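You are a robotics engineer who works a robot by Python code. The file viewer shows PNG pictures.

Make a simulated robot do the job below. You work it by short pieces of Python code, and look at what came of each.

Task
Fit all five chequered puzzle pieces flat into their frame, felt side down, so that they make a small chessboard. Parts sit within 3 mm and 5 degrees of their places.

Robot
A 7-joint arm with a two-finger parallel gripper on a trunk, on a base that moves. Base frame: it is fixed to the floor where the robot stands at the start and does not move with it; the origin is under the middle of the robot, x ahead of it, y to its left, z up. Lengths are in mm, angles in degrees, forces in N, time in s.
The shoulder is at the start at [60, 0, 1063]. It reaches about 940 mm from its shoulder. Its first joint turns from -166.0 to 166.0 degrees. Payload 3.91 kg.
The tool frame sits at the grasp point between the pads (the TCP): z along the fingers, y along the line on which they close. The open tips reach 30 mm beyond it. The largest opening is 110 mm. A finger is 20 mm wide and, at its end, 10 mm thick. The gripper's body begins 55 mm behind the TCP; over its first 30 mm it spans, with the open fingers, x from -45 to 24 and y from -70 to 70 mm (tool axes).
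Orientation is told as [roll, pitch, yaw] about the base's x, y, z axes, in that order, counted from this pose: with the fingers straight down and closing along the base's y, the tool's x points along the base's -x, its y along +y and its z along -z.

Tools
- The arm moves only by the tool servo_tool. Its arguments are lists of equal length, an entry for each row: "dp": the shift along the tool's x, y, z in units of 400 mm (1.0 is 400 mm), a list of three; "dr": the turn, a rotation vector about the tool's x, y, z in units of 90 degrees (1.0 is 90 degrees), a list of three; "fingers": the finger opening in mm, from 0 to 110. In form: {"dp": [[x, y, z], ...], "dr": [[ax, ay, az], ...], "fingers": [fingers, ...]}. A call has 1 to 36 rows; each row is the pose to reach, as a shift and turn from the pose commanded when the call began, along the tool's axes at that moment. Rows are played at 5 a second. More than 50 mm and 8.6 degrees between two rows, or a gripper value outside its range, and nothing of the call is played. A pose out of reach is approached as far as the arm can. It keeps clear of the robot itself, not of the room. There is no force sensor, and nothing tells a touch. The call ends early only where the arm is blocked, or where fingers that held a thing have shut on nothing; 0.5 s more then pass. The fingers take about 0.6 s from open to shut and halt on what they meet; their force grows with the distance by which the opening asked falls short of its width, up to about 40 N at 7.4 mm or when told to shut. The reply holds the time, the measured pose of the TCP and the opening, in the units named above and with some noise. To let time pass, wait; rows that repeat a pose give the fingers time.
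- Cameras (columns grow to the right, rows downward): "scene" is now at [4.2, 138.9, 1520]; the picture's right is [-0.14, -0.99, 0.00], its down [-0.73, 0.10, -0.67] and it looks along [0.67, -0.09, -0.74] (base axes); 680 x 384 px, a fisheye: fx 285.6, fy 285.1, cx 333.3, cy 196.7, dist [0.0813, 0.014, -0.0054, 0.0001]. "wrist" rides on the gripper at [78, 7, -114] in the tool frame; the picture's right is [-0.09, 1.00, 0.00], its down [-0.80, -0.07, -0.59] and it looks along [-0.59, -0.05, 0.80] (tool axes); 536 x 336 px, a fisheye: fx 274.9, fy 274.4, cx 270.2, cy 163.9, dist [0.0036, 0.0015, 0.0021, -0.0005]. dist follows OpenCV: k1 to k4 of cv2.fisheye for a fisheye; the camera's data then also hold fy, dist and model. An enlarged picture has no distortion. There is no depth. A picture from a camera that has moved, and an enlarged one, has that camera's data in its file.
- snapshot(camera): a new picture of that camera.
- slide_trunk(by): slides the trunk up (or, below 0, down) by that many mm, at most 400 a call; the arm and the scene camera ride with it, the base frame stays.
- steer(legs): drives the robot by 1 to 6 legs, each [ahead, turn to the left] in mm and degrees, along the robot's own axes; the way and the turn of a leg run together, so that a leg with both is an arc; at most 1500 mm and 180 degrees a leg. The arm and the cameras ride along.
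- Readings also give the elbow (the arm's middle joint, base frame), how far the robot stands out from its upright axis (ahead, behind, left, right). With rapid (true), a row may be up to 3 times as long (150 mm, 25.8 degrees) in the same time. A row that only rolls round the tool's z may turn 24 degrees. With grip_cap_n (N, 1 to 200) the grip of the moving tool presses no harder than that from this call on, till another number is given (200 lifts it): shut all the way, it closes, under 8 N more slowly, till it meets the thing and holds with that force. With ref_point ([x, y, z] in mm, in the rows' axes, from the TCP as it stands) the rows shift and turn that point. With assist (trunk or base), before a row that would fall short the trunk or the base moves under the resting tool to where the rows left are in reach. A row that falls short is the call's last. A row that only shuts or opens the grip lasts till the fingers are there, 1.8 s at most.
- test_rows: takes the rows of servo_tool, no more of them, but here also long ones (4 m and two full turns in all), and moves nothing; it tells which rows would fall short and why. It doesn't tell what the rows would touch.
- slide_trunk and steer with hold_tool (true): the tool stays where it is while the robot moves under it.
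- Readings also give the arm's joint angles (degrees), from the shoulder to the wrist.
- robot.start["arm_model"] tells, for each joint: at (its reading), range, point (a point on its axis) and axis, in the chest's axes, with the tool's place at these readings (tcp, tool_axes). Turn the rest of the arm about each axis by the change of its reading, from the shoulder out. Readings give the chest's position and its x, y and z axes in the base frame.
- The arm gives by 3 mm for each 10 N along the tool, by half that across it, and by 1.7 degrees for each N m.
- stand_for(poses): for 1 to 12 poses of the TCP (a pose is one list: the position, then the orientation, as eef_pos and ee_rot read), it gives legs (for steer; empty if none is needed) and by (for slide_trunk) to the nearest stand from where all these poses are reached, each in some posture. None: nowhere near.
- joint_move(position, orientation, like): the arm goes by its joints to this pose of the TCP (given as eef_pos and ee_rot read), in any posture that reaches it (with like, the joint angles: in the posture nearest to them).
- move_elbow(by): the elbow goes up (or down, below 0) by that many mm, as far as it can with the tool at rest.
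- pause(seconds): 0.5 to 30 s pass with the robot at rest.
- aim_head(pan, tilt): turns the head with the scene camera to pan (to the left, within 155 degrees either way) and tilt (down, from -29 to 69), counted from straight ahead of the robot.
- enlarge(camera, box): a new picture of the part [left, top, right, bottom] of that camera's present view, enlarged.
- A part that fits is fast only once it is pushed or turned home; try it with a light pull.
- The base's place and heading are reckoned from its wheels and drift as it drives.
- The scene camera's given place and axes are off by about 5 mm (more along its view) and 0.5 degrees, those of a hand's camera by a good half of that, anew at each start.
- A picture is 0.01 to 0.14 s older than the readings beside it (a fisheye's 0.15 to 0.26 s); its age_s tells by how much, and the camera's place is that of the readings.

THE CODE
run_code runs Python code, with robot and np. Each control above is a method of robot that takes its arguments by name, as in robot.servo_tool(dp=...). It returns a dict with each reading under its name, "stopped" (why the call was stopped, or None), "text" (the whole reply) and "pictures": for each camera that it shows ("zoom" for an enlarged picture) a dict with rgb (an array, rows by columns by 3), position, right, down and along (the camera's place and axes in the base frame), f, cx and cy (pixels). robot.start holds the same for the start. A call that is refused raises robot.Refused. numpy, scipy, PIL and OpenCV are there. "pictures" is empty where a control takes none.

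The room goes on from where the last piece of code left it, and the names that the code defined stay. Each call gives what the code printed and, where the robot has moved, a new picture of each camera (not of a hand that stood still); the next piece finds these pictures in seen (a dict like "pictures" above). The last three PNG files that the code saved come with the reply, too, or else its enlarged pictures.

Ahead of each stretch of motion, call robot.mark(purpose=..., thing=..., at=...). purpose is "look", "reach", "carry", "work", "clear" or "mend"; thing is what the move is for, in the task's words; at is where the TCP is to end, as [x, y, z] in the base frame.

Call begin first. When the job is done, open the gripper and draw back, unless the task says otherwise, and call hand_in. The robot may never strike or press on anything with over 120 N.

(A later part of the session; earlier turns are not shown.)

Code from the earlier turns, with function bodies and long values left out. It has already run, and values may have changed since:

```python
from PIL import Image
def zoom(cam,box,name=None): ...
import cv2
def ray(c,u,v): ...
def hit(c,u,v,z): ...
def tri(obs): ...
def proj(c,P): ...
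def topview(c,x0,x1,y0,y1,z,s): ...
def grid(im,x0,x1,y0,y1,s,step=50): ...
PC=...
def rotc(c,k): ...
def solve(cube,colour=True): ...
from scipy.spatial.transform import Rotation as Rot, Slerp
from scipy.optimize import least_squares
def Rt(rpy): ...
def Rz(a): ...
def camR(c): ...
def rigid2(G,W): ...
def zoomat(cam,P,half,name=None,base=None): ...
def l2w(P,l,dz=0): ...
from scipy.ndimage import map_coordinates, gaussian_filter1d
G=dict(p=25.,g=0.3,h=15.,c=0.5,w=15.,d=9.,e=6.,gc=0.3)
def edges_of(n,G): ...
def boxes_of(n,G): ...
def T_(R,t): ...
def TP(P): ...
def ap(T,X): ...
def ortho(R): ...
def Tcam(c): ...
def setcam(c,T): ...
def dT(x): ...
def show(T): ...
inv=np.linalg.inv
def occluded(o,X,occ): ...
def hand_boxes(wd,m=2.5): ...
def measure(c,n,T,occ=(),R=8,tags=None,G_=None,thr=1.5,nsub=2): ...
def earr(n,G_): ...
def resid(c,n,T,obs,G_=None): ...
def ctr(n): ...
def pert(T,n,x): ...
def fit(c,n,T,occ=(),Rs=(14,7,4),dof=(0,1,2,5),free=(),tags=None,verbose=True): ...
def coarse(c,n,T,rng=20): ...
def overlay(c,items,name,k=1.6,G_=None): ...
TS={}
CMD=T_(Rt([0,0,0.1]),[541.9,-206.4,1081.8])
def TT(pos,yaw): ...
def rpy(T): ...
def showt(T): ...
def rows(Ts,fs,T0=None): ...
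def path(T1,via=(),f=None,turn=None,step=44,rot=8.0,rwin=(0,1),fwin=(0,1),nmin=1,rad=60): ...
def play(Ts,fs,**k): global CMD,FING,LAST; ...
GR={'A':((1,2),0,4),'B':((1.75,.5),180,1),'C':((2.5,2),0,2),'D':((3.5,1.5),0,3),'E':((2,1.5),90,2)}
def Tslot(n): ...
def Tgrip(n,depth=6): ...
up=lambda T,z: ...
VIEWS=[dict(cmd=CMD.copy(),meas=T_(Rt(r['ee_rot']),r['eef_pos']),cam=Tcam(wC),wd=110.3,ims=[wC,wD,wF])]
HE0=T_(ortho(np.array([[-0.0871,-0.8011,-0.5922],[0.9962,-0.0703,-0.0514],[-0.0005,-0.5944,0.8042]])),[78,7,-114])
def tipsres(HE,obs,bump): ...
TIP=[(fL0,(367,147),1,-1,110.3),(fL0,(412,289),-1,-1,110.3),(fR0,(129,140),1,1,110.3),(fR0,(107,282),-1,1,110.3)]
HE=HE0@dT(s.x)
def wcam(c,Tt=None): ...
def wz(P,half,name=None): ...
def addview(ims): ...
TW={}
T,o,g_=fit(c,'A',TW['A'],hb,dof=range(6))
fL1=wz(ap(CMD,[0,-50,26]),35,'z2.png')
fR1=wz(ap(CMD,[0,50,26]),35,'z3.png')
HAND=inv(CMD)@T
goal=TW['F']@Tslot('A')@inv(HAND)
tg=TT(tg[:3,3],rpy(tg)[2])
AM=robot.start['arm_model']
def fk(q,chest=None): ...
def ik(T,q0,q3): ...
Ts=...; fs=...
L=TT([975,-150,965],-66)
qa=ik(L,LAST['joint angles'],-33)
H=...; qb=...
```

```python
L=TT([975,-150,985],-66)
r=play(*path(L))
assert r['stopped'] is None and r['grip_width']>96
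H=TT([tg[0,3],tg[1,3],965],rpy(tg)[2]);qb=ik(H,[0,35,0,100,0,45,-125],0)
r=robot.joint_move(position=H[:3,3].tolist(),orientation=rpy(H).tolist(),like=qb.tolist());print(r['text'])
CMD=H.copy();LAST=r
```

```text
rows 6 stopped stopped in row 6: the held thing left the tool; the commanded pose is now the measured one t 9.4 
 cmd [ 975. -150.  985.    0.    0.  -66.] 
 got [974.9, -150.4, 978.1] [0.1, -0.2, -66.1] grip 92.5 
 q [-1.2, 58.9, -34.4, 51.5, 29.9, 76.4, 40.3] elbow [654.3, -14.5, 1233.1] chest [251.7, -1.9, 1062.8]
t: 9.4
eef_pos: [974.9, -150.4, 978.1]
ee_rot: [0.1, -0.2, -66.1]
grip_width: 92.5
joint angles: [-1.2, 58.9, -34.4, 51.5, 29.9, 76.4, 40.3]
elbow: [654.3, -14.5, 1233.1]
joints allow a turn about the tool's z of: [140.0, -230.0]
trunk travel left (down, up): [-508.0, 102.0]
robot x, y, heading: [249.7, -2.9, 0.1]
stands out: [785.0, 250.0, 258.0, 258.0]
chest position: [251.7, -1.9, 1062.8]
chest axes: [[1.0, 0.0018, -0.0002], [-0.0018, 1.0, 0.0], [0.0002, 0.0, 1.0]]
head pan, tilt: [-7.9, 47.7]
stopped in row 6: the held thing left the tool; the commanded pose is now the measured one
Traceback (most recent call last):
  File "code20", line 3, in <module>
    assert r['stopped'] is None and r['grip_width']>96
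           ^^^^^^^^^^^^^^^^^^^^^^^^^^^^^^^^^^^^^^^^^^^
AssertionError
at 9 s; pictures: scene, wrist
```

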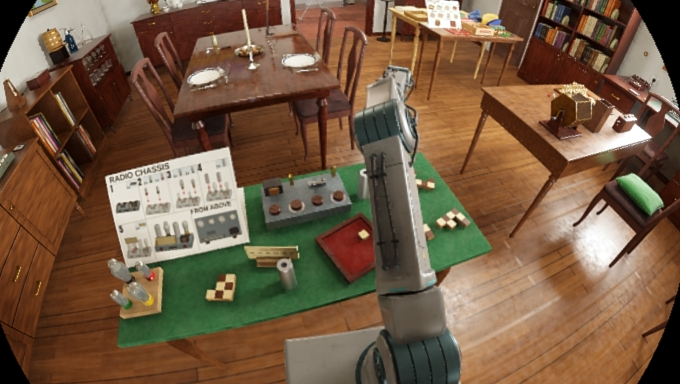

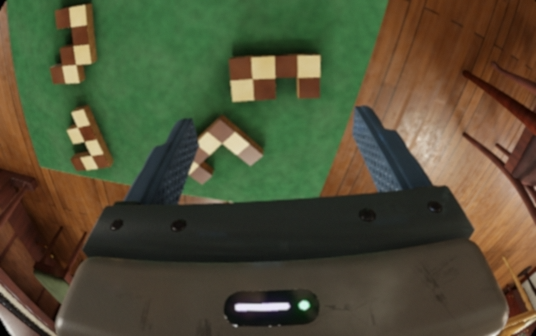

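```python
CMD=T_(Rt(r['ee_rot']),r['eef_pos'])
import time;time.sleep(1.0)
q=robot.snapshot(camera='wrist');print(q['text'],q['taken'],q['pictures']['wrist']['age_s'],showt(Tcam(q['pictures']['wrist'])@inv(HE0)))
hb=[(CMD,hand_boxes(92.5))]
ims=[]
for i,(n,hf) in enumerate([('A',60),('C',50),('D',45),('B',50)]):
    T0=TW.get(n,TS[n]);c=wz(ap(T0,ctr(n)),hf);ims.append(c)
    T,o,g_=fit(c,n,coarse(c,n,T0,16),hb)
    if n=='A': overlay(c,[(n,T,o)],'z1.png');TA=T;fit(c,n,T,hb,dof=range(6))
    if n=='B': TW['B']=T
addview(ims)
fL2=wz(ap(CMD,[0,-48,22]),40,'z2.png');fR2=wz(ap(CMD,[0,48,22]),40,'z3.png')
```

```text
taken  0.199 [ 974.71 -150.24  978.47    0.     -0.12  -66.26]
A [ 927.06 -158.01  797.58    0.      0.    -68.15] n 27 med|r| 0.57 {}
A [ 927.6  -158.77  793.05   -1.04  -12.98  -68.42] n 34 med|r| 0.40 {}
C [ 671.55 -155.08  796.77    0.      0.    -76.71] n 56 med|r| 0.27 {}
D [ 681.34 -311.2   796.95    0.      0.    -64.33] n 56 med|r| 0.27 {}
B [ 940.14 -240.16  797.09    0.      0.   -117.17] n 38 med|r| 0.17 {}
at 9 s; pictures: z1.png, z2.png, z3.png
```

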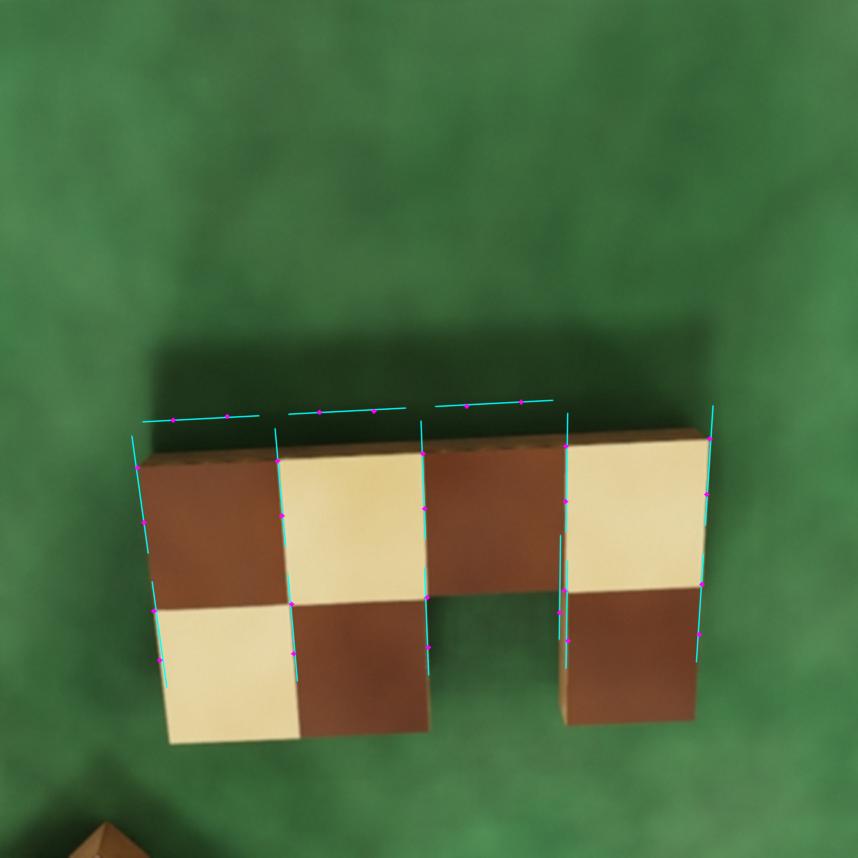

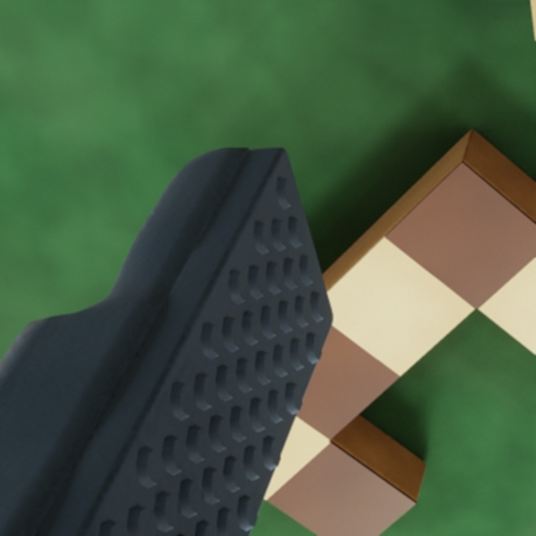

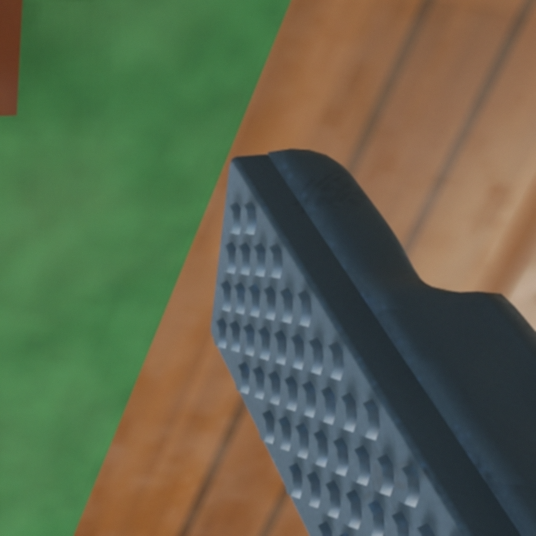

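```python
c=ims[0]
T,o,g_=fit(c,'A',coarse(c,'A',TA,12),hb);fit(c,'A',T,hb,dof=range(6))
print('moved, piece axes',show(inv(TW['A'])@T))
TA=T
TIP+=[(fL2,(285,148),1,-1,92.5),(fL2,(332,321),-1,-1,92.5),(fR2,(232,157),1,1,92.5),(fR2,(212,338),-1,1,92.5)]
s=least_squares(lambda x:np.r_[tipsres(HE0@dT(x),TIP,x[6]),x[:3]/[3,3,5],x[3:6]/.3],np.zeros(7));print(s.x,(HE0@dT(s.x))[:3,3],s.fun[:16])
print(HE[:3,3])
# gripped pictures: expected tip outline
out=[]
for c,sy,wd in((fL1,-1,98.5),(fR1,1,98.5),(fL2,-1,92.5),(fR2,1,92.5)):
    im=np.clip(c['rgb']*1.6,0,255).astype(np.uint8);cc=setcam(c,HE);y=sy*(wd/2+1)
    for a,b in [((10,y,30),(10,y,-20)),((-10,y,30),(-10,y,-20))]+[((10,y,z),(-10,y,z)) for z in (30,25,20,15,10)]:
        cv2.line(im,tuple(proj(cc,a).round().astype(int).tolist()),tuple(proj(cc,b).round().astype(int).tolist()),(255,255,0),1,cv2.LINE_AA)
    out.append(im)
Image.fromarray(np.vstack([np.hstack(out[:2]),np.hstack(out[2:])])).save('z1.png')
```

```text
A [ 929.55 -164.05  801.36    0.      0.    -68.25] n 45 med|r| 0.70 {}
A [ 929.92 -164.95  796.65   -0.41   -6.26  -68.42] n 52 med|r| 0.17 {}
moved, piece axes [21.58 -2.42  5.75  0.    0.    0.21]
[-2.31  0.58  2.41  0.33 -0.05 -0.28  1.38] [  76.31    4.53 -112.41] [-1.24  0.39 -0.98  0.13  0.92  1.37  1.43  2.36  0.04 -0.03  1.85 -0.21 -0.97  0.65 -0.94 -4.  ]
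[  76.81    4.24 -111.4 ]
at 9 s; pictures: z1.png
```

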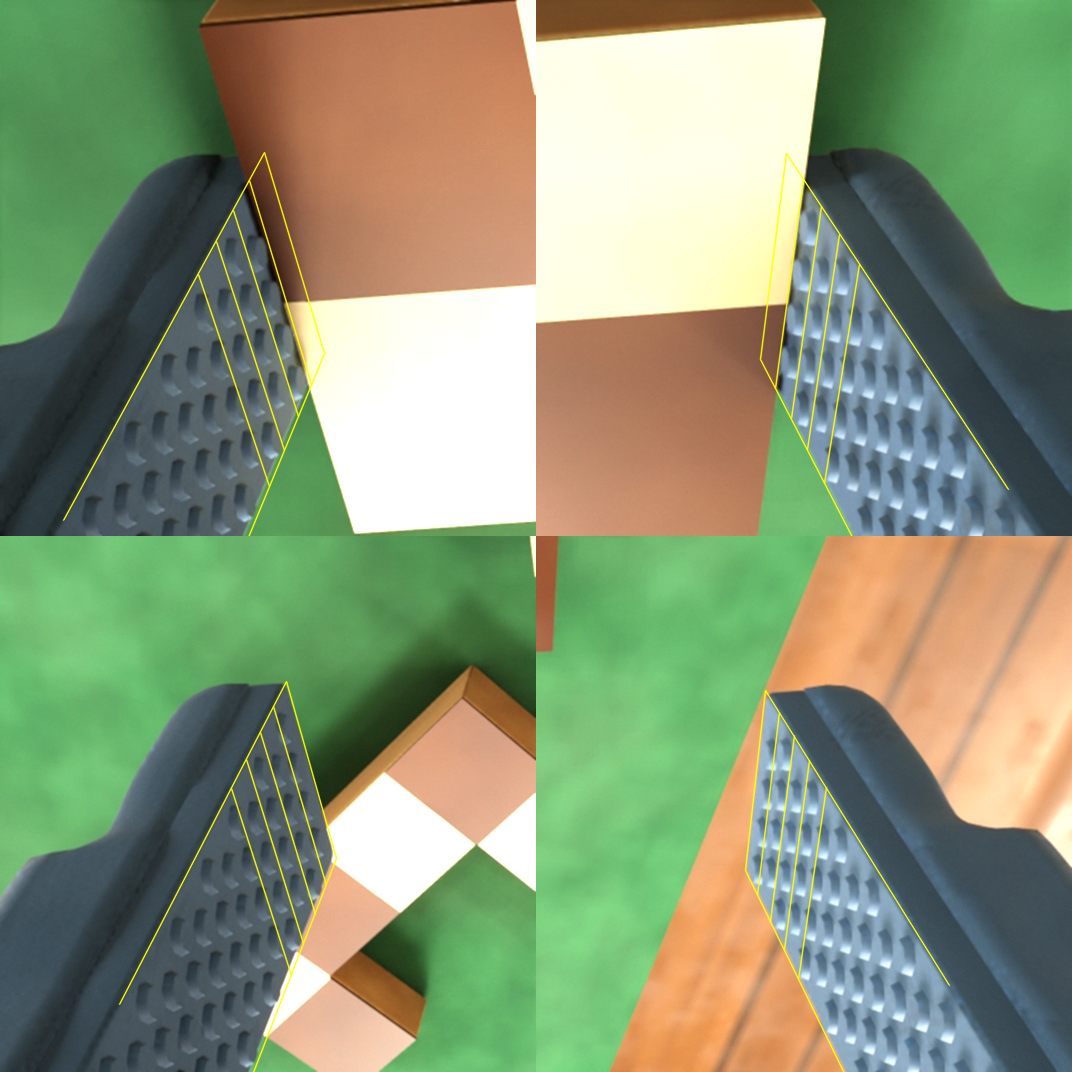

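```python
r=robot.pause(seconds=0.5);LAST=r;print(r['text'])
ims=[]
for i,(n,hf) in enumerate([('A',60),('C',50),('D',45),('B',50)]):
    T0=TA if n=='A' else TW[n];c=wz(ap(T0,ctr(n)),hf);ims.append(c)
    T,o,g_=fit(c,n,coarse(c,n,T0,10),hb)
    if n=='A': overlay(c,[(n,T,o)],'z1.png');TA=T;fit(c,n,T,hb,dof=range(6))
VIEWS.pop();addview(ims)
print('moved, piece axes',show(inv(TW['A'])@TA))
Image.fromarray(robot.snapshot(camera='wrist')['pictures']['wrist']['rgb']).save('z2.png')
```

```text
t: 9.9
eef_pos: [974.9, -150.4, 977.8]
ee_rot: [0.1, -0.1, -66.3]
grip_width: 92.5
joint angles: [-1.1, 59.0, -34.4, 51.5, 29.9, 76.4, 40.4]
elbow: [654.3, -14.5, 1233.1]
trunk travel left (down, up): [-508.0, 102.0]
robot x, y, heading: [249.7, -2.9, 0.1]
stands out: [785.0, 250.0, 258.0, 258.0]
chest position: [251.6, -1.9, 1062.8]
chest axes: [[1.0, 0.0018, -0.0001], [-0.0018, 1.0, 0.0], [0.0001, 0.0, 1.0]]
head pan, tilt: [-7.9, 47.7]
A [ 929.7  -164.27  796.23    0.      0.    -68.44] n 51 med|r| 0.21 {}
A [ 929.72 -164.25  796.42   -0.11    0.17  -68.47] n 51 med|r| 0.21 {}
C [ 671.46 -154.62  796.37    0.      0.    -76.7 ] n 56 med|r| 0.28 {}
D [ 681.36 -310.67  796.7     0.      0.    -64.33] n 56 med|r| 0.28 {}
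B [ 940.01 -239.88  796.63    0.      0.   -117.19] n 38 med|r| 0.17 {}
moved, piece axes [21.83 -2.36  0.62  0.    0.    0.02]
at 10 s; pictures: scene, wrist, z1.png, z2.png
```

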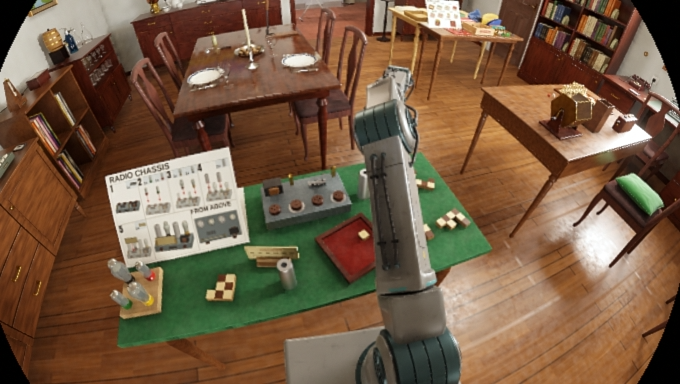

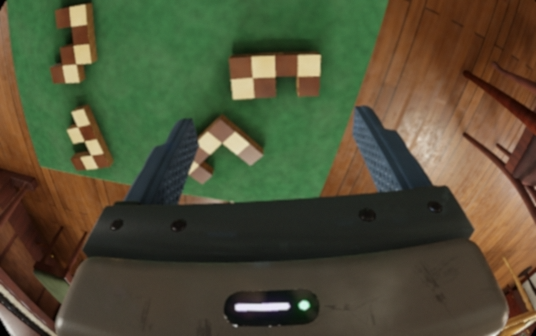

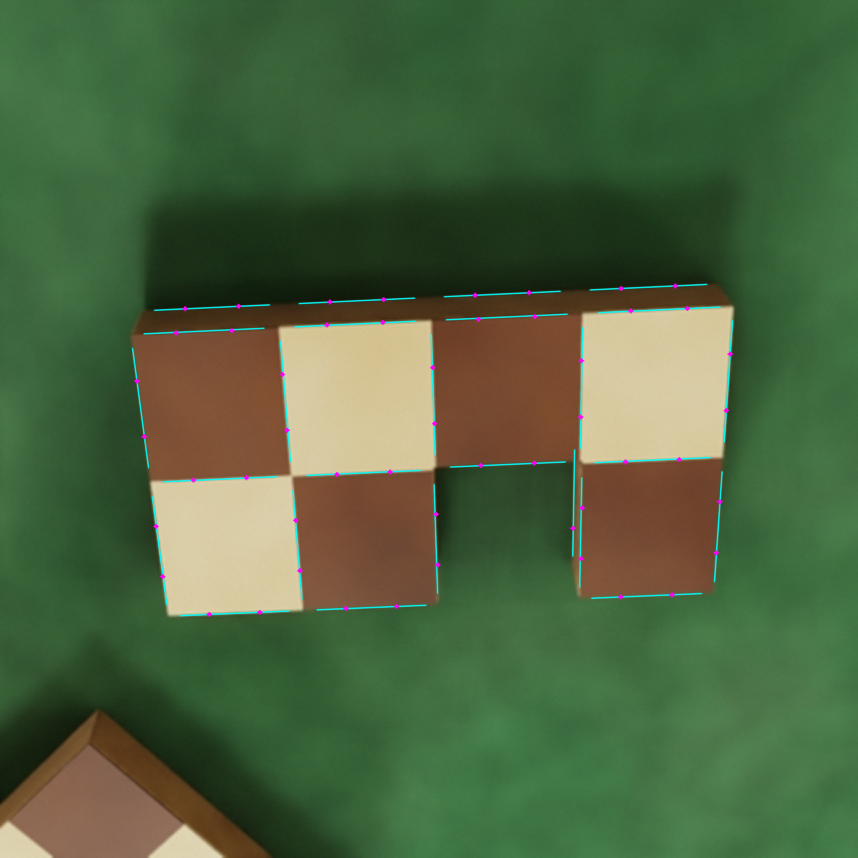

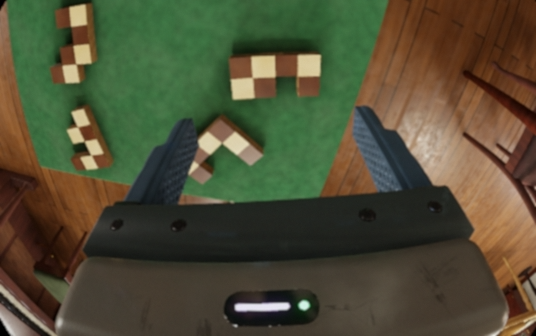

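```python
TW['A']=TA
GR['A']=((1,1.5),90,2)
tg=TW['A']@Tgrip('A',10);print(showt(tg))
robot.mark(purpose='mend',thing='first chequered puzzle piece',at=tg[:3,3].round().tolist())
def dwell(P,k=1): return P[0]+[P[0][-1]]*k,P[1]+[P[1][-1]]*k
r=play(*dwell(path(tg,via=[up(tg,60)[:3,3]],f=64,rwin=(0,.72),fwin=(0,.5),step=25)))
hb=[(CMD,hand_boxes(64))]
c=wz(ap(TW['A'],ctr('A')),100)
T,o,g_=fit(c,'A',TW['A'],hb);overlay(c,[('A',T,o)],'z1.png',G_=g_)
addview([c])
print(show(inv(CMD)@T@Tgrip('A',10)))
```

```text
[ 973.76 -173.74  816.23    0.      0.     21.56]
rows 16 stopped None t 13.3 
 cmd [ 973.76 -173.74  816.23    0.      0.     21.56] 
 got [973.8, -172.1, 814.7] [0.2, 0.1, 21.3] grip 64.8 
 q [7.8, 69.1, -16.1, 53.1, 17.4, 60.0, -43.9] elbow [673.3, -61.2, 1165.4] chest [250.7, -0.9, 1062.5]
A [ 930.75 -164.7   795.31    0.      0.    -68.38] n 34 med|r| 0.35 {}
[-0.85 -0.75  0.92 -0.    0.   -0.06]
at 13 s; pictures: scene, wrist, z1.png
```

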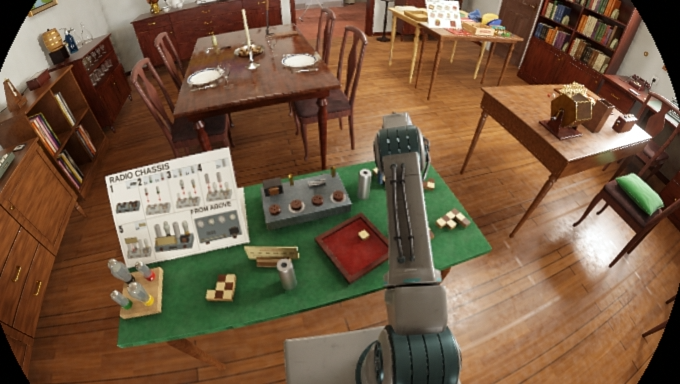

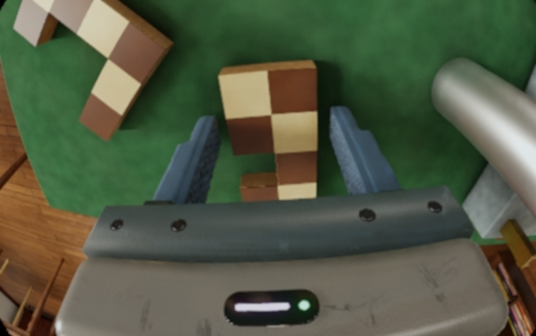

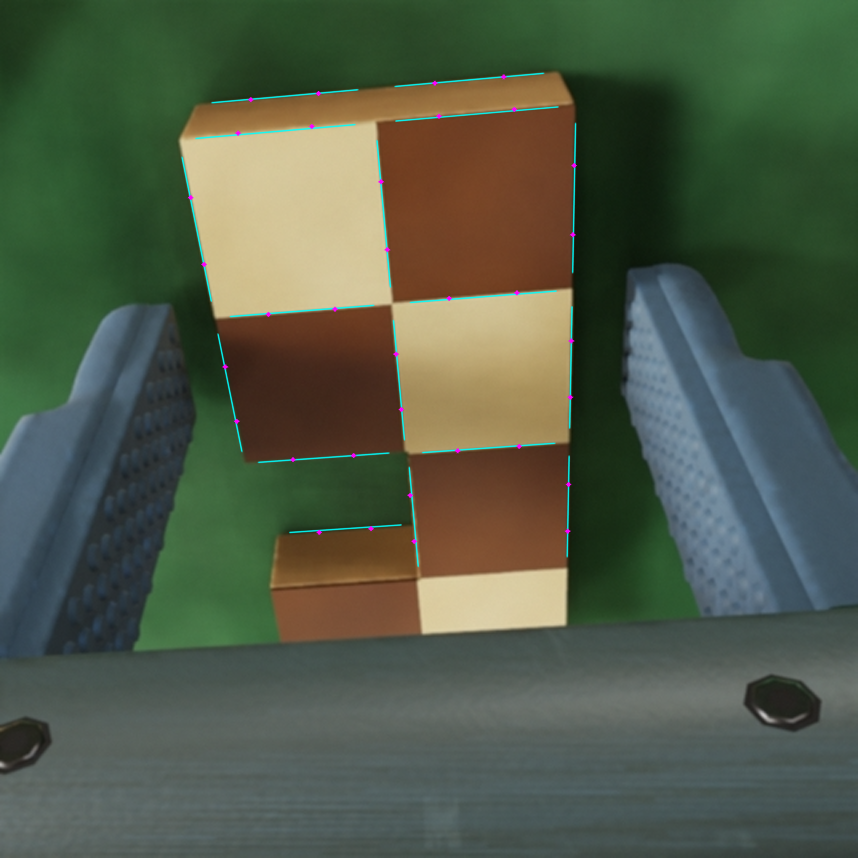

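```python
r=play([CMD.copy()]*2,[0,0])
def inhand(n,T0,name=None,half=105):
    wd=LAST['grip_width'];c=wz(ap(CMD,[5,0,25]),half)
    T,o,_=fit(c,n,T0,[(CMD,hand_boxes(wd))],dof=range(6),Rs=(20,10,5,4),verbose=False)
    if name: overlay(c,[(n,T,o)],name)
    print(' in hand (x,y,-depth,tilts)',show(inv(CMD)@T@Tgrip(n,0)),'n',len(o),'res %.2f'%np.median(np.abs(resid(c,n,T,o))))
    return inv(CMD)@T
HAND=inhand('A',T,'z1.png')
r=play(*dwell(path(up(CMD,20),step=15),2))
HAND=inhand('A',CMD@HAND,'z2.png')
```

```text
rows 2 stopped None t 14.3 
 cmd [ 973.76 -173.74  816.23    0.      0.     21.56] 
 got [975.1, -173.0, 816.2] [0.1, 0.1, 21.3] grip 48.5 
 q [7.8, 69.0, -16.1, 53.1, 17.4, 60.0, -43.8] elbow [673.3, -61.3, 1165.1] chest [250.7, -0.9, 1062.4]
 in hand (x,y,-depth,tilts) [  0.55   0.11 -11.21   0.65  -0.43   0.23] n 27 res 0.18
rows 5 stopped None t 15.4 
 cmd [ 973.76 -173.74  836.23    0.      0.     21.56] 
 got [974.0, -172.8, 835.8] [0.1, 0.1, 21.3] grip 48.5 
 q [7.7, 67.1, -16.2, 53.7, 17.0, 61.4, -43.7] elbow [670.1, -58.7, 1178.3] chest [250.6, -0.9, 1062.4]
 in hand (x,y,-depth,tilts) [  0.61   0.13 -11.22   0.7   -0.52   0.24] n 27 res 0.18
at 15 s; pictures: scene, wrist, z1.png, z2.png
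```

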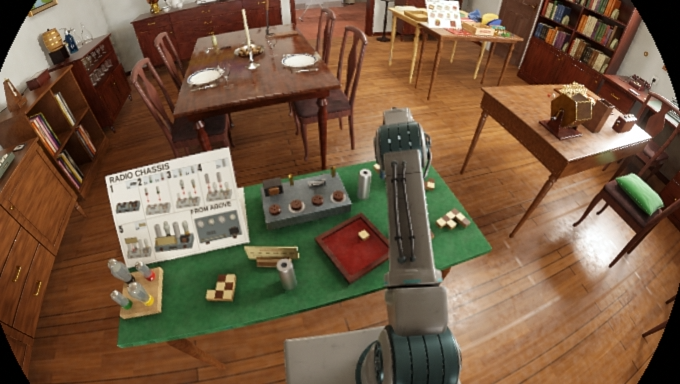

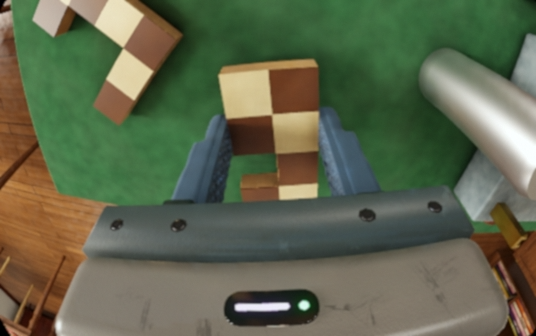

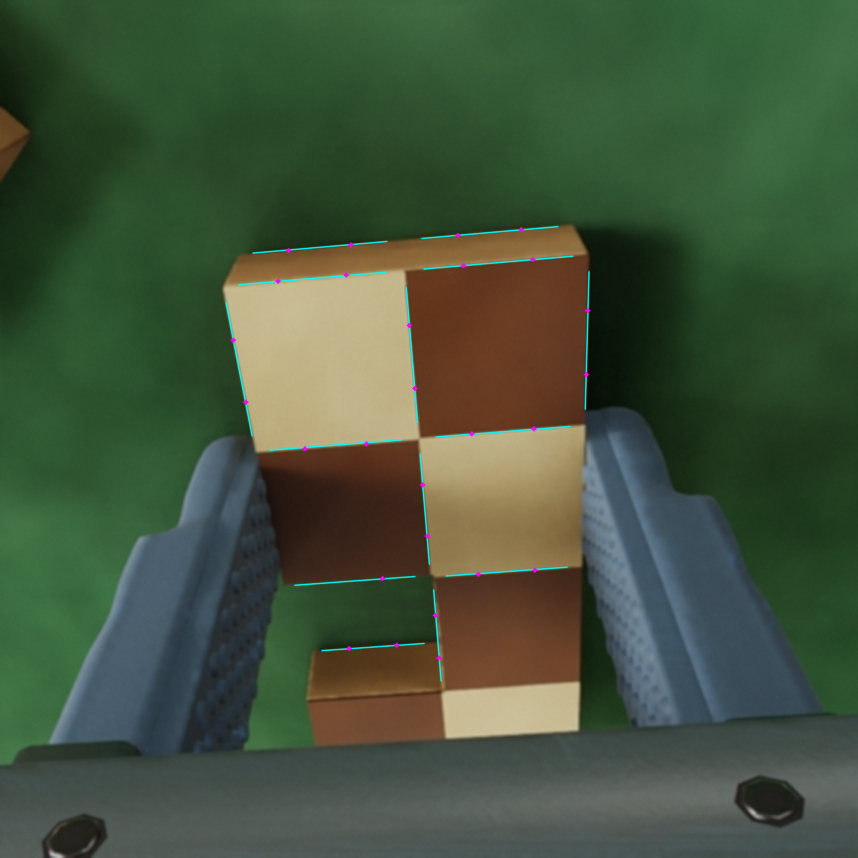

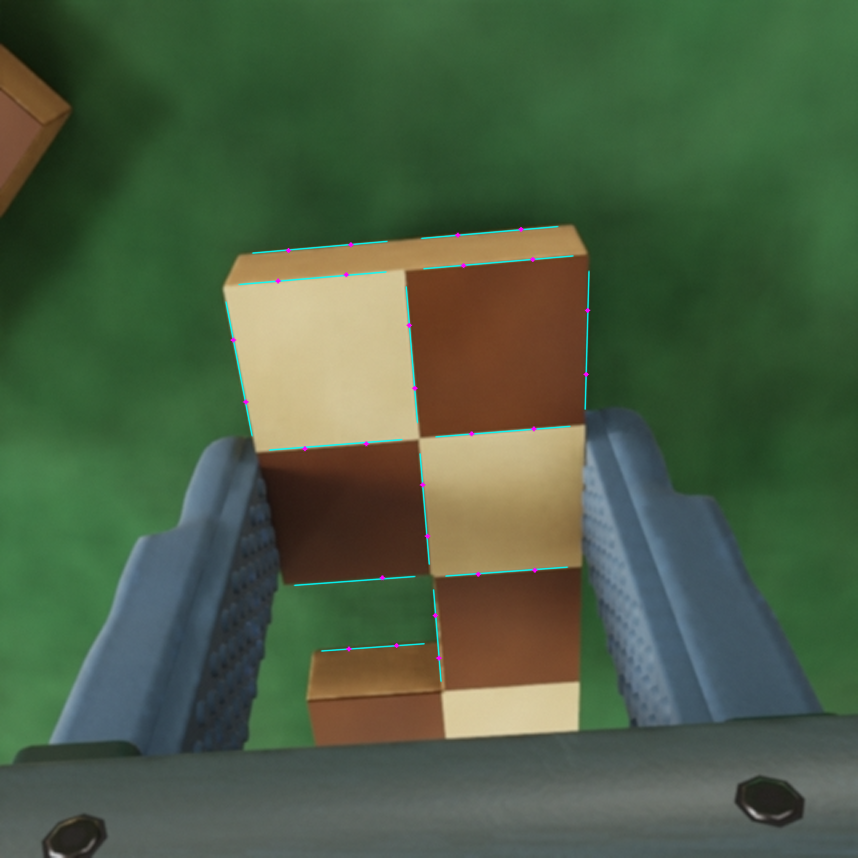

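```python
T=CMD@HAND
c1=wz(ap(T,[45,3,-4]),24,'z1.png');c2=wz(ap(T,[27,50,0]),24,'z2.png')
def report(c,n,T,o):
    E=edges_of(n,G);A,B=earr(n,G);Ti=inv(T);cl=ap(Ti,c['position'])
    for i in sorted(set(o[:,0].astype(int)),key=lambda i:(E[i][2],E[i][3])):
        a,b,tag,nr=E[i];m=(np.array(a)+b)/2;cell=tuple(np.floor((m[:2]-np.array(nr)*5)/25).astype(int).tolist())
        v=[]
        for q in o[o[:,0]==i]:
            oo,d=ray(c,q[1],q[2]);d=Ti[:3,:3]@d;P=cl+d*(a[2]-cl[2])/d[2];v.append((P-m)[:2]@nr)
        print(tag,nr,cell,'light' if PC[n][cell] else 'dark','facing' if (cl-m)[:2]@nr>0 else 'away',np.round(v,2))
V=VIEWS[2];c=V['ims'][0]
T0=TP([923.88,-143.1,795.61,-68.47])
T0,o,_=fit(c,'A',T0,[(V['cmd'],hand_boxes(110))],Rs=(4,));report(c,'A',T0,o)
```

```text
A [ 923.89 -143.11  795.58    0.      0.    -68.47] n 52 med|r| 0.15 {}
bot (-1, 0) (0, 3) light facing [-0.01 -0.02]
bot (-1, 0) (0, 2) dark facing [-0.01  0.01]
bot (-1, 0) (0, 1) light facing [-0.01 -0.  ]
bot (-1, 0) (0, 0) dark facing [0.02 0.02]
bot (0, -1) (1, 3) dark facing [-0.01]
bot (0, 1) (1, 1) dark facing [0.02]
int (0, 1) (0, 2) dark away [-0.08 -0.14]
int (0, 1) (0, 1) light facing [0.04 0.04]
int (0, 1) (0, 0) dark facing [-0.17 -0.17]
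int (0, 1) (1, 0) light facing [0.04 0.05]
int (1, 0) (0, 3) light away [0.11 0.13]
int (1, 0) (0, 1) light away [0.03 0.01]
int (1, 0) (0, 0) dark away [-0.13 -0.11]
top (-1, 0) (0, 3) light facing [0.1 0.1]
top (-1, 0) (0, 2) dark facing [-0.13 -0.12]
top (-1, 0) (0, 1) light facing [0.1  0.12]
top (-1, 0) (0, 0) dark facing [-0.1  -0.12]
top (0, -1) (1, 3) dark facing [-0.04 -0.23]
top (0, -1) (0, 0) dark away [-0.02 -0.01]
top (0, -1) (1, 0) light away [0.03 0.04]
top (0, 1) (0, 3) light away [0.01 0.01]
top (0, 1) (1, 3) dark away [-0.05 -0.06]
top (0, 1) (1, 1) dark facing [0.17 0.42]
top (1, 0) (1, 3) dark away [0.05 0.05]
top (1, 0) (0, 2) dark away [-0.08 -0.05]
top (1, 0) (1, 1) dark away [-0.03 -0.01]
top (1, 0) (1, 0) light away [-0.01  0.01]
at 15 s; pictures: z1.png, z2.png
```

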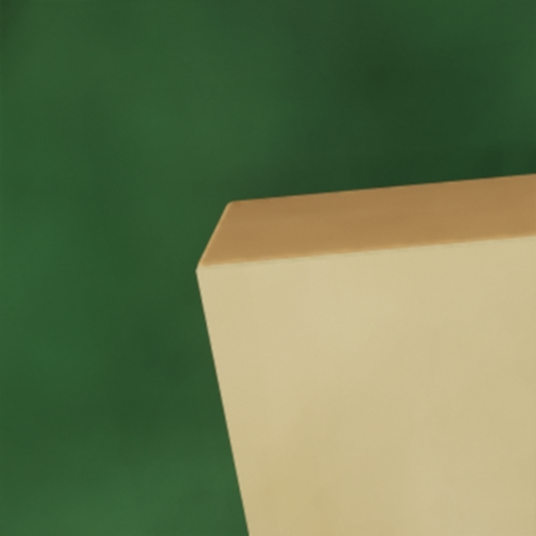

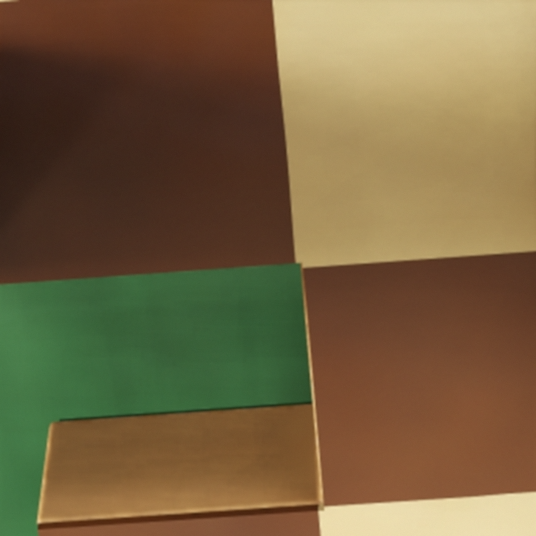

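```python
GAM=2.2
def hand_boxes(wd,m=1.5,mi=None):
    y=wd/2;mi=m if mi is None else mi
    return [((-10-m,y-mi,-60),(10+m,y+11+m,30+m)),((-10-m,-y-11-m,-60),(10+m,-y+mi,30+m)),((-10-m,y+2,-60),(10+m,y+17+m,8)),((-10-m,-y-17-m,-60),(10+m,-y-2,8)),((-45,-75,-130),(24+.5,75,-55+.5))]
def lin(c):
    if 'lin' not in c or c.get('gam')!=GAM: c['lin']=(c['rgb']/255.)**GAM;c['gam']=GAM
    return c['lin']
def measure2(c,n,T,occ=(),Rmm=1.,tags=None,G_=None,nsub=3,thr=.8):
    G_=G_ or G
    im=lin(c);H,W=im.shape[:2];obs=[];occ=list(occ)+[(T,boxes_of(n,G_))];o=np.array(c['position']);cl=ap(inv(T),o)
    for i,(a,b,tag,nr) in enumerate(edges_of(n,G_)):
        if tags and tag not in tags: continue
        a=np.array(a,float);b=np.array(b,float);m=(a+b)/2;M=ap(T,m)
        if (M-o)@c['along']<20: continue
        u=proj(c,M)
        if min(u)<-300 or max(u)>W+300: continue
        fc=(cl-m)[:2]@nr/(cl-m)[2]
        if tag in('in','floor'): fc=-fc
        if tag!='int' and -0.01<fc<0.09: continue
        w={'int':1,'top':.35 if fc>0 else 1,'cube':.35 if fc>0 else 1,'bot':.4,'cubeb':.1,'in':.6,'out':.3 if fc>0 else .6,'floor':.1}[tag]
        ts=np.linspace(.1,.9,nsub+1)
        for t0,t1 in zip(ts[:-1],ts[1:]):
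            Xl=a+np.linspace(t0,t1,20)[:,None]*(b-a);X=ap(T,Xl);uv=proj(c,X)
            d=uv[-1]-uv[0];d/=np.linalg.norm(d);nn=np.array([-d[1],d[0]])
            k=abs((proj(c,ap(T,Xl[10]+[*nr,0]))-uv[10])@nn);R=max(2.5,Rmm*k)
            mg=(R+4)*np.abs(nn)+1
            if (uv.min(0)<mg).any() or (uv.max(0)>np.array([W,H])-1-mg).any(): continue
            if occluded(o,X[[0,10,19]],occ).any(): continue
            s=np.arange(-R-4,R+4.01,0.25)
            Q=uv[:,None,:]+s[None,:,None]*nn
            pr=np.stack([map_coordinates(im[...,j],[Q[...,1],Q[...,0]],order=1).mean(0) for j in range(3)],1)
            sg=5
            gr=np.linalg.norm(gaussian_filter1d(pr,sg,axis=0,order=1,mode='nearest')*255/GAM*(pr.mean(0)+.004)**(1/GAM-1),axis=1)*4
            pk=[j for j in range(16,len(s)-16) if gr[j]>=gr[j-1] and gr[j]>gr[j+1] and gr[j]>thr]
            if not pk: continue
            j=max(pk,key=lambda j:gr[j]*np.exp(-.5*(s[j]/(.6*R))**2))
            off=s[j]+.25*.5*(gr[j-1]-gr[j+1])/(gr[j-1]-2*gr[j]+gr[j+1])
            obs.append((i,*(uv.mean(0)+off*nn),w/k))
    return np.array(obs).reshape(-1,4)
def mfit(cs,n,T,occ=(),Rs=(2.5,1,.5),tilt=None,free=(),tags=None,verbose=True,zs=100):
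    """tilt: prior sigma (deg) of the change of tilt; zs: of z"""
    G_=dict(G);T0=T;x=np.zeros(6+len(free))
    def un(x):
        g=dict(G)
        for k,v in zip(free,x[6:]):g[k]=G[k]+v
        return pert(T0,n,x[:6]),g
    for R in Rs:
        O=[measure2(c,n,T,occ,R,tags,G_) for c in cs]
        if sum(map(len,O))<5: print(n,'not seen');return None,O,G_
        sg=max(.07,R/7)
        def f(x):
            t,g=un(x);e=np.concatenate([resid(c,n,t,o,g)*o[:,3] for c,o in zip(cs,O) if len(o)])/sg
            return np.r_[np.sign(e)*np.sqrt(np.log1p(e*e)),x[3:5]/(tilt or 1e-3),x[2]/zs,x[6:]/5,x[:2]/30,x[5]/20]
        s=least_squares(f,x);x=s.x;T,G_=un(x)
    e=np.concatenate([resid(c,n,T,o,G_)*o[:,3] for c,o in zip(cs,O) if len(o)])
    if verbose:print(n,show(T),'n',len(e),'med %.3f'%np.median(np.abs(e)),{k:round(float(G_[k]),2) for k in free},'sd',np.sqrt(np.diag(inv(s.jac.T@s.jac)))[:6])
    return T,O,G_
def tiles(us,vs=(55,155),half=55):
    return [wcam(zoom('wrist',[u-half,v-half,u+half,v+half])) for v in vs for u in us]
def sheet(cs,items,name,k=.7,cols=None):
    ims=[overlay(c,[(n,T,O[i]) for n,T,O in items if T is not None],None,k) for i,c in enumerate(cs)];cols=cols or len(cs)//2
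    Image.fromarray(np.vstack([np.hstack(ims[i:i+cols]) for i in range(0,len(ims),cols)])).save(name)
cs=tiles([230,310],(85,160),50)
hb=[(CMD,hand_boxes(48.5,mi=-.8))]
for GAM in (1.,1.5,2.2):
    T,O,g_=mfit(cs,'A',CMD@HAND,hb,tilt=2,free=('g','h'));print(show(inv(CMD)@T@Tgrip('A',0)))
for c,o in zip(cs,O): report(c,'A',T,o)
sheet(cs,[('A',T,O)],'z1.png',.9)
```

```text
A [ 929.73 -164.46  816.61    0.46    0.06  -68.41] n 77 med 0.029 {'g': 0.29, 'h': 14.67} sd [0.1  0.04 0.18 0.17 0.12 0.04]
[  0.27  -0.2  -10.66  -0.06  -0.46  -0.03]
A [ 929.78 -164.45  816.54    0.5     0.05  -68.4 ] n 77 med 0.036 {'g': 0.3, 'h': 14.72} sd [0.1  0.04 0.18 0.17 0.12 0.04]
[  0.24  -0.19 -10.61  -0.05  -0.5   -0.05]
A [ 929.81 -164.43  816.44    0.54   -0.16  -68.4 ] n 77 med 0.049 {'g': 0.32, 'h': 14.88} sd [0.1  0.05 0.18 0.17 0.14 0.05]
[  0.22  -0.08 -10.63   0.16  -0.54  -0.05]
bot (0, -1) (1, 0) light facing [0.13 0.13 0.12]
int (0, 1) (1, 0) light away [0.05 0.05 0.06]
int (1, 0) (0, 1) light away [0.01]
int (1, 0) (0, 0) dark away [0.04 0.03 0.03]
top (0, -1) (1, 0) light facing [0.24 0.23 0.2 ]
top (1, 0) (1, 1) dark away [-0.08]
top (1, 0) (1, 0) light away [0.03 0.02 0.01]
bot (0, -1) (0, 0) dark facing [0.14 0.14 0.13]
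int (0, 1) (0, 0) dark away [-0.   -0.01 -0.01]
int (1, 0) (0, 1) light away [-0.01]
int (1, 0) (0, 0) dark away [0.02 0.02 0.01]
top (-1, 0) (0, 1) light away [0.05]
top (-1, 0) (0, 0) dark away [0.04 0.04 0.04]
top (0, -1) (0, 0) dark facing [0.21 0.19 0.18]
bot (0, -1) (1, 3) dark facing [-0.1  -0.12 -0.13]
int (0, 1) (1, 0) light away [0.07 0.08 0.08]
int (1, 0) (0, 1) light away [-0.   -0.06 -0.04]
top (0, -1) (1, 3) dark facing [-0.11  0.66  0.64]
top (0, 1) (1, 1) dark away [-0.06 -0.06 -0.06]
top (1, 0) (0, 2) dark away [0.07 0.08]
top (1, 0) (1, 1) dark away [-0.08 -0.19 -0.12]
bot (0, -1) (1, 3) dark facing [-0.1]
int (0, 1) (0, 2) dark away [ 0.01 -0.   -0.07]
int (0, 1) (0, 1) light away [0.06 0.07 0.07]
int (0, 1) (0, 0) dark away [-0.01 -0.01 -0.02]
int (1, 0) (0, 1) light away [-0.02 -0.08 -0.06]
top (-1, 0) (0, 2) dark away [0.02 0.03 0.05]
top (-1, 0) (0, 1) light away [-0.06 -0.02  0.03]
top (0, -1) (1, 3) dark facing [-0.11]
top (1, 0) (0, 2) dark away [0.06 0.06 0.09]
at 15 s; pictures: z1.png
```

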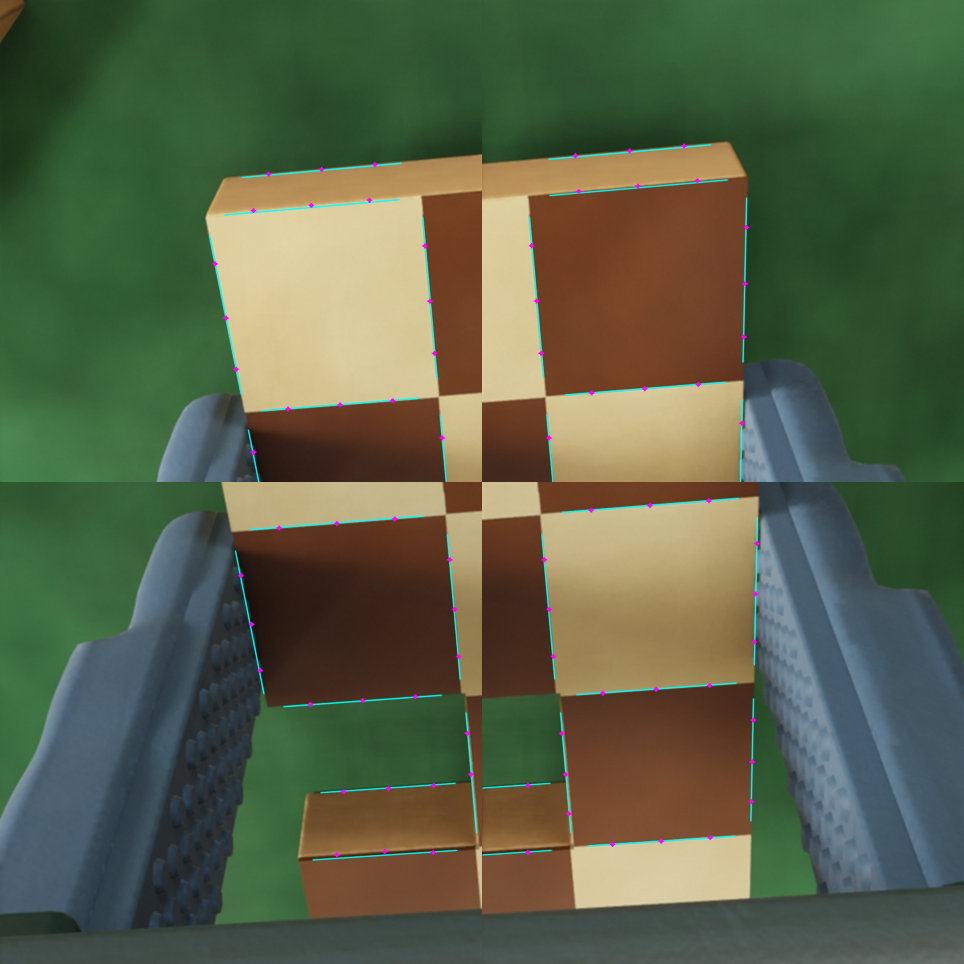

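```python
GAM=1.0;G.update(g=0.3,h=14.7)
T,O,g_=mfit(cs,'A',CMD@HAND,hb,tilt=2);HAND=inv(CMD)@T
level=lambda T:TT(T[:3,3],rpy(T)[2])
goal=level(TW['F']@Tslot('A')@inv(HAND));print(showt(goal))
tg=up(goal,32)
P=dwell(path(tg,via=[[970,-176,960],[tg[0,3],tg[1,3]-10,960]],turn=-175,rwin=(0.08,0.92),rad=60),2)
tr=robot.test_rows(**rows(*P))['text'];print(tr,len(P[0]))
if tr.startswith('every'):
    robot.mark(purpose='carry',thing='first chequered puzzle piece',at=goal[:3,3].round().tolist())
    r=play(*P)
    zoom('wrist',[140,0,400,210],'z1.png')
```

```text
A [ 929.72 -164.46  816.64    0.46    0.04  -68.41] n 77 med 0.027 {} sd [0.05 0.03 0.09 0.15 0.09 0.04]
[ 760.72  -28.01  819.31    0.      0.   -153.93]
every row is in reach 28
rows 28 stopped None t 21.1 
 cmd [ 760.72  -28.01  851.31    0.      0.   -153.93] 
 got [762.8, -26.9, 852.6] [-0.2, 0.0, -153.7] grip 48.5 
 q [-34.8, 48.4, -49.5, 115.9, 55.8, 43.6, 104.0] elbow [573.7, 145.7, 1296.4] chest [250.5, -0.7, 1062.2]
at 21 s; pictures: scene, wrist, z1.png
```

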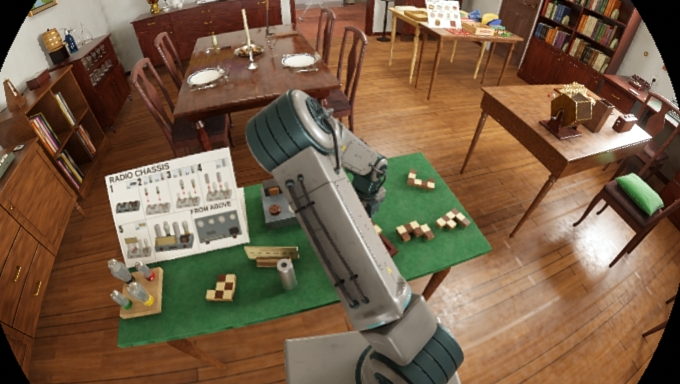

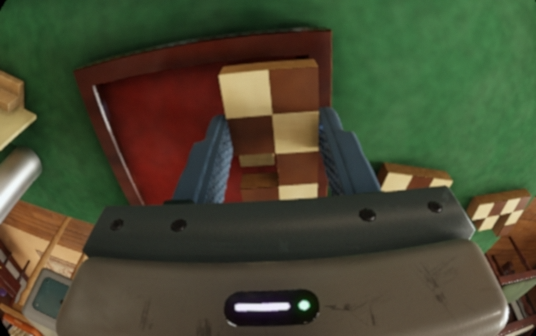

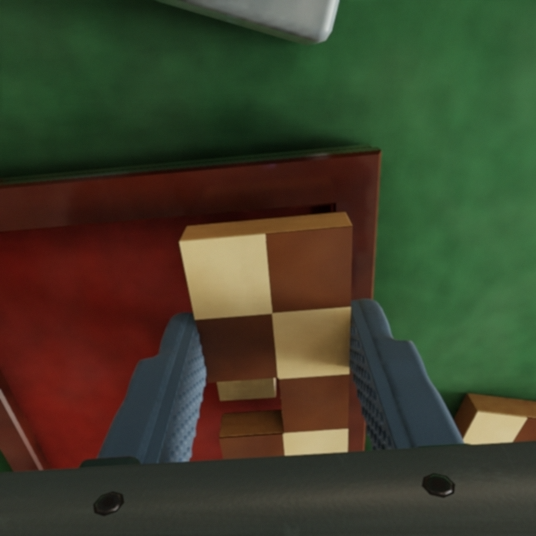

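```python
cs=tiles([115,205,295],(70,155),52)
hb=[(CMD,hand_boxes(48.5))];hbi=[(CMD,hand_boxes(48.5,mi=-.8))]
T,O,g_=mfit(cs,'A',CMD@HAND,hbi,tilt=2);print(show(inv(CMD)@T@Tgrip('A',0)))
HAND=inv(CMD)@T
def fat(n,m=1.): return [(np.array(a)-m,np.array(b)+m) for a,b in boxes_of(n,G)]
occ=hb+[(T,fat('A'))]
TF,OF,g_=mfit(cs,'F',TW['F'],occ,Rs=(5,3,1.5,.7),tags=('in','out','cube'))
sheet(cs,[('A',T,O),('F',TF,OF)],'z1.png',.9)
cx=tiles([415,495],(190,),40)
TC,OC,_=mfit(cx,'C',TW['C'],hb,Rs=(5,2,1));TD,OD,_=mfit(cx,'D',TW['D'],hb,Rs=(5,2,1))
sheet(cx,[('C',TC,OC),('D',TD,OD)],'z2.png',.9,2)
addview(cs+cx)
```

```text
A [805.34 -33.8  831.79  -0.03  -0.18 116.22] n 68 med 0.038 {} sd [0.05 0.03 0.1  0.19 0.09 0.05]
[ -0.05   0.01 -10.54   0.18   0.03  -0.15]
F [600.54  35.25 796.21  -0.    -0.   -64.1 ] n 80 med 0.064 {} sd [0.07 0.07 0.1  0.   0.   0.04]
C [ 669.95 -153.75  795.28   -0.      0.    -77.  ] n 16 med 0.017 {} sd [ 7.23 29.24  4.01  0.    0.    0.29]
D [ 679.58 -310.18  796.56    0.     -0.    -64.71] n 15 med 0.023 {} sd [0.24 1.67 0.77 0.   0.   0.42]
at 21 s; pictures: z1.png, z2.png
```

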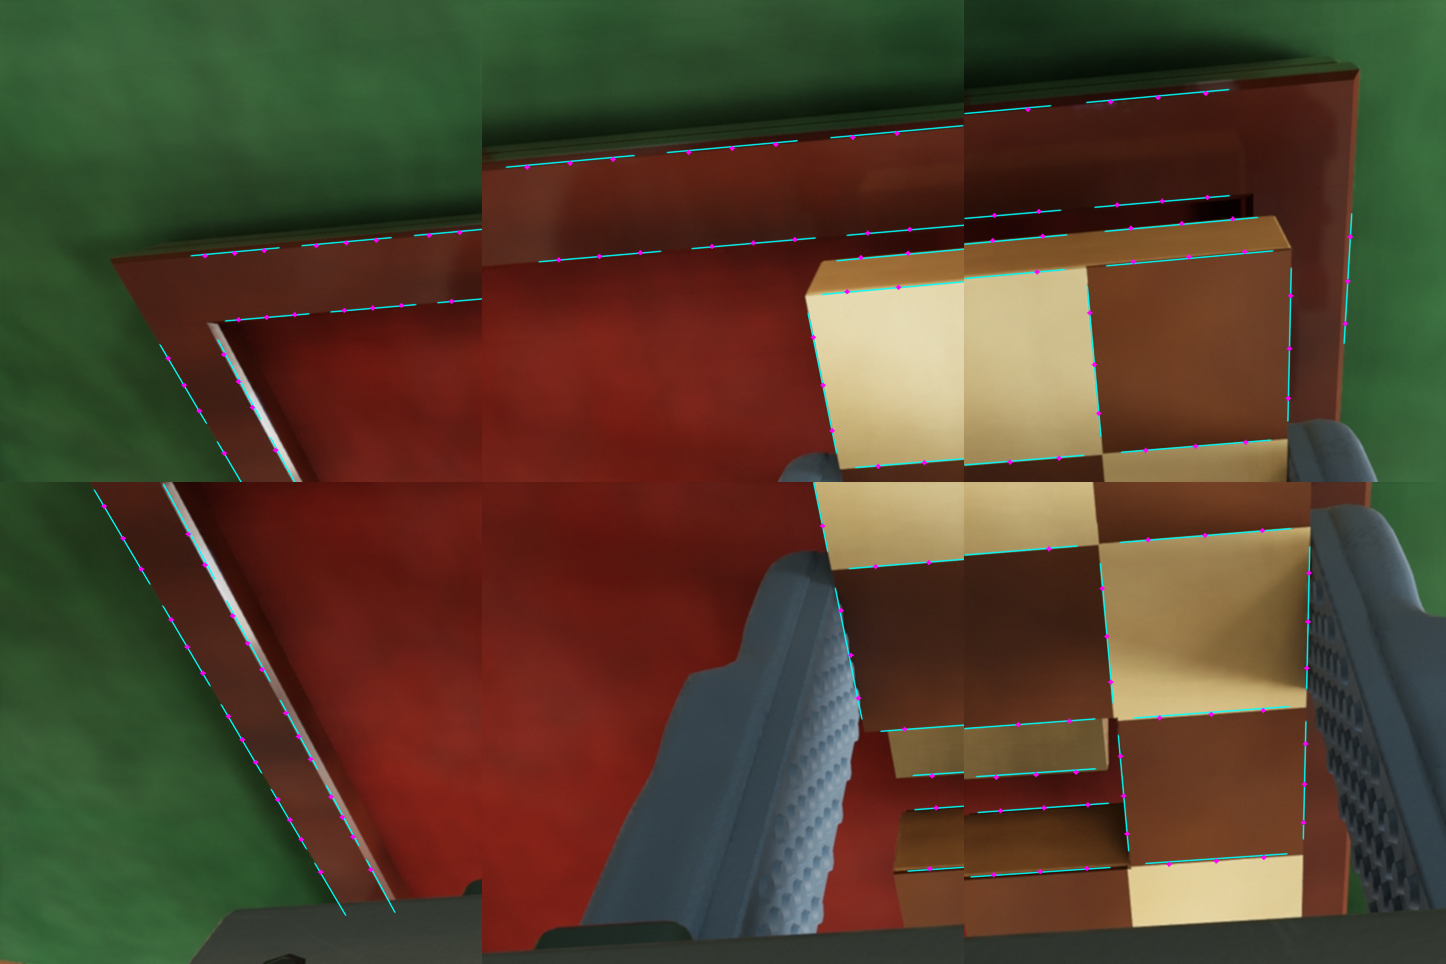

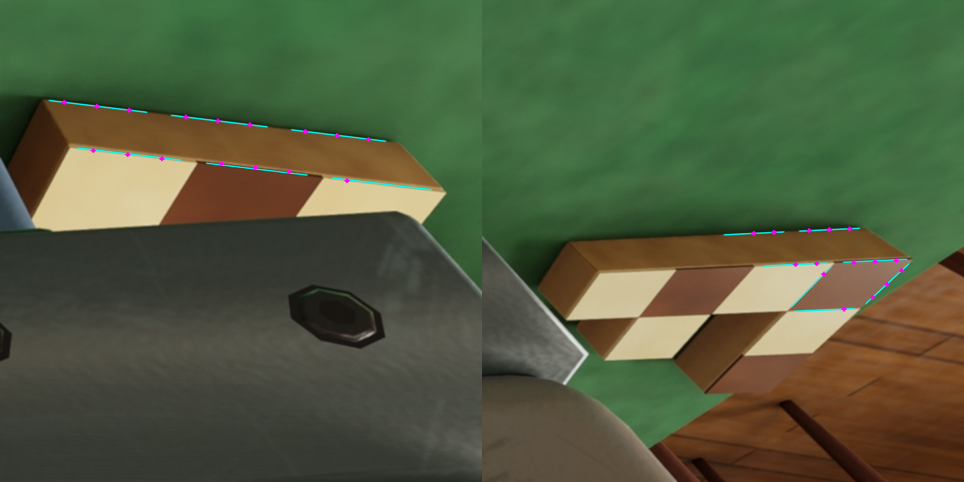

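```python
def bright(c,g=0.6,k=1.5): return cv2.resize((255*(c['rgb']/255.)**g).astype(np.uint8),None,fx=k,fy=k,interpolation=cv2.INTER_CUBIC)
k1=wcam(zoom('wrist',[68,56,118,106]));k2=wcam(zoom('wrist',[290,20,340,70]));k3=wcam(zoom('wrist',[232,140,286,194]))
Image.fromarray(bright(k1,.5,2)).save('z1.png');Image.fromarray(bright(k2,.5,2)).save('z2.png');Image.fromarray(bright(k3,.6,2)).save('z3.png')
print(k1['f'],k2['f'],k3['f'])
```

```text
1585.1 1999.5 1999.5
at 21 s; pictures: z1.png, z2.png, z3.png
```

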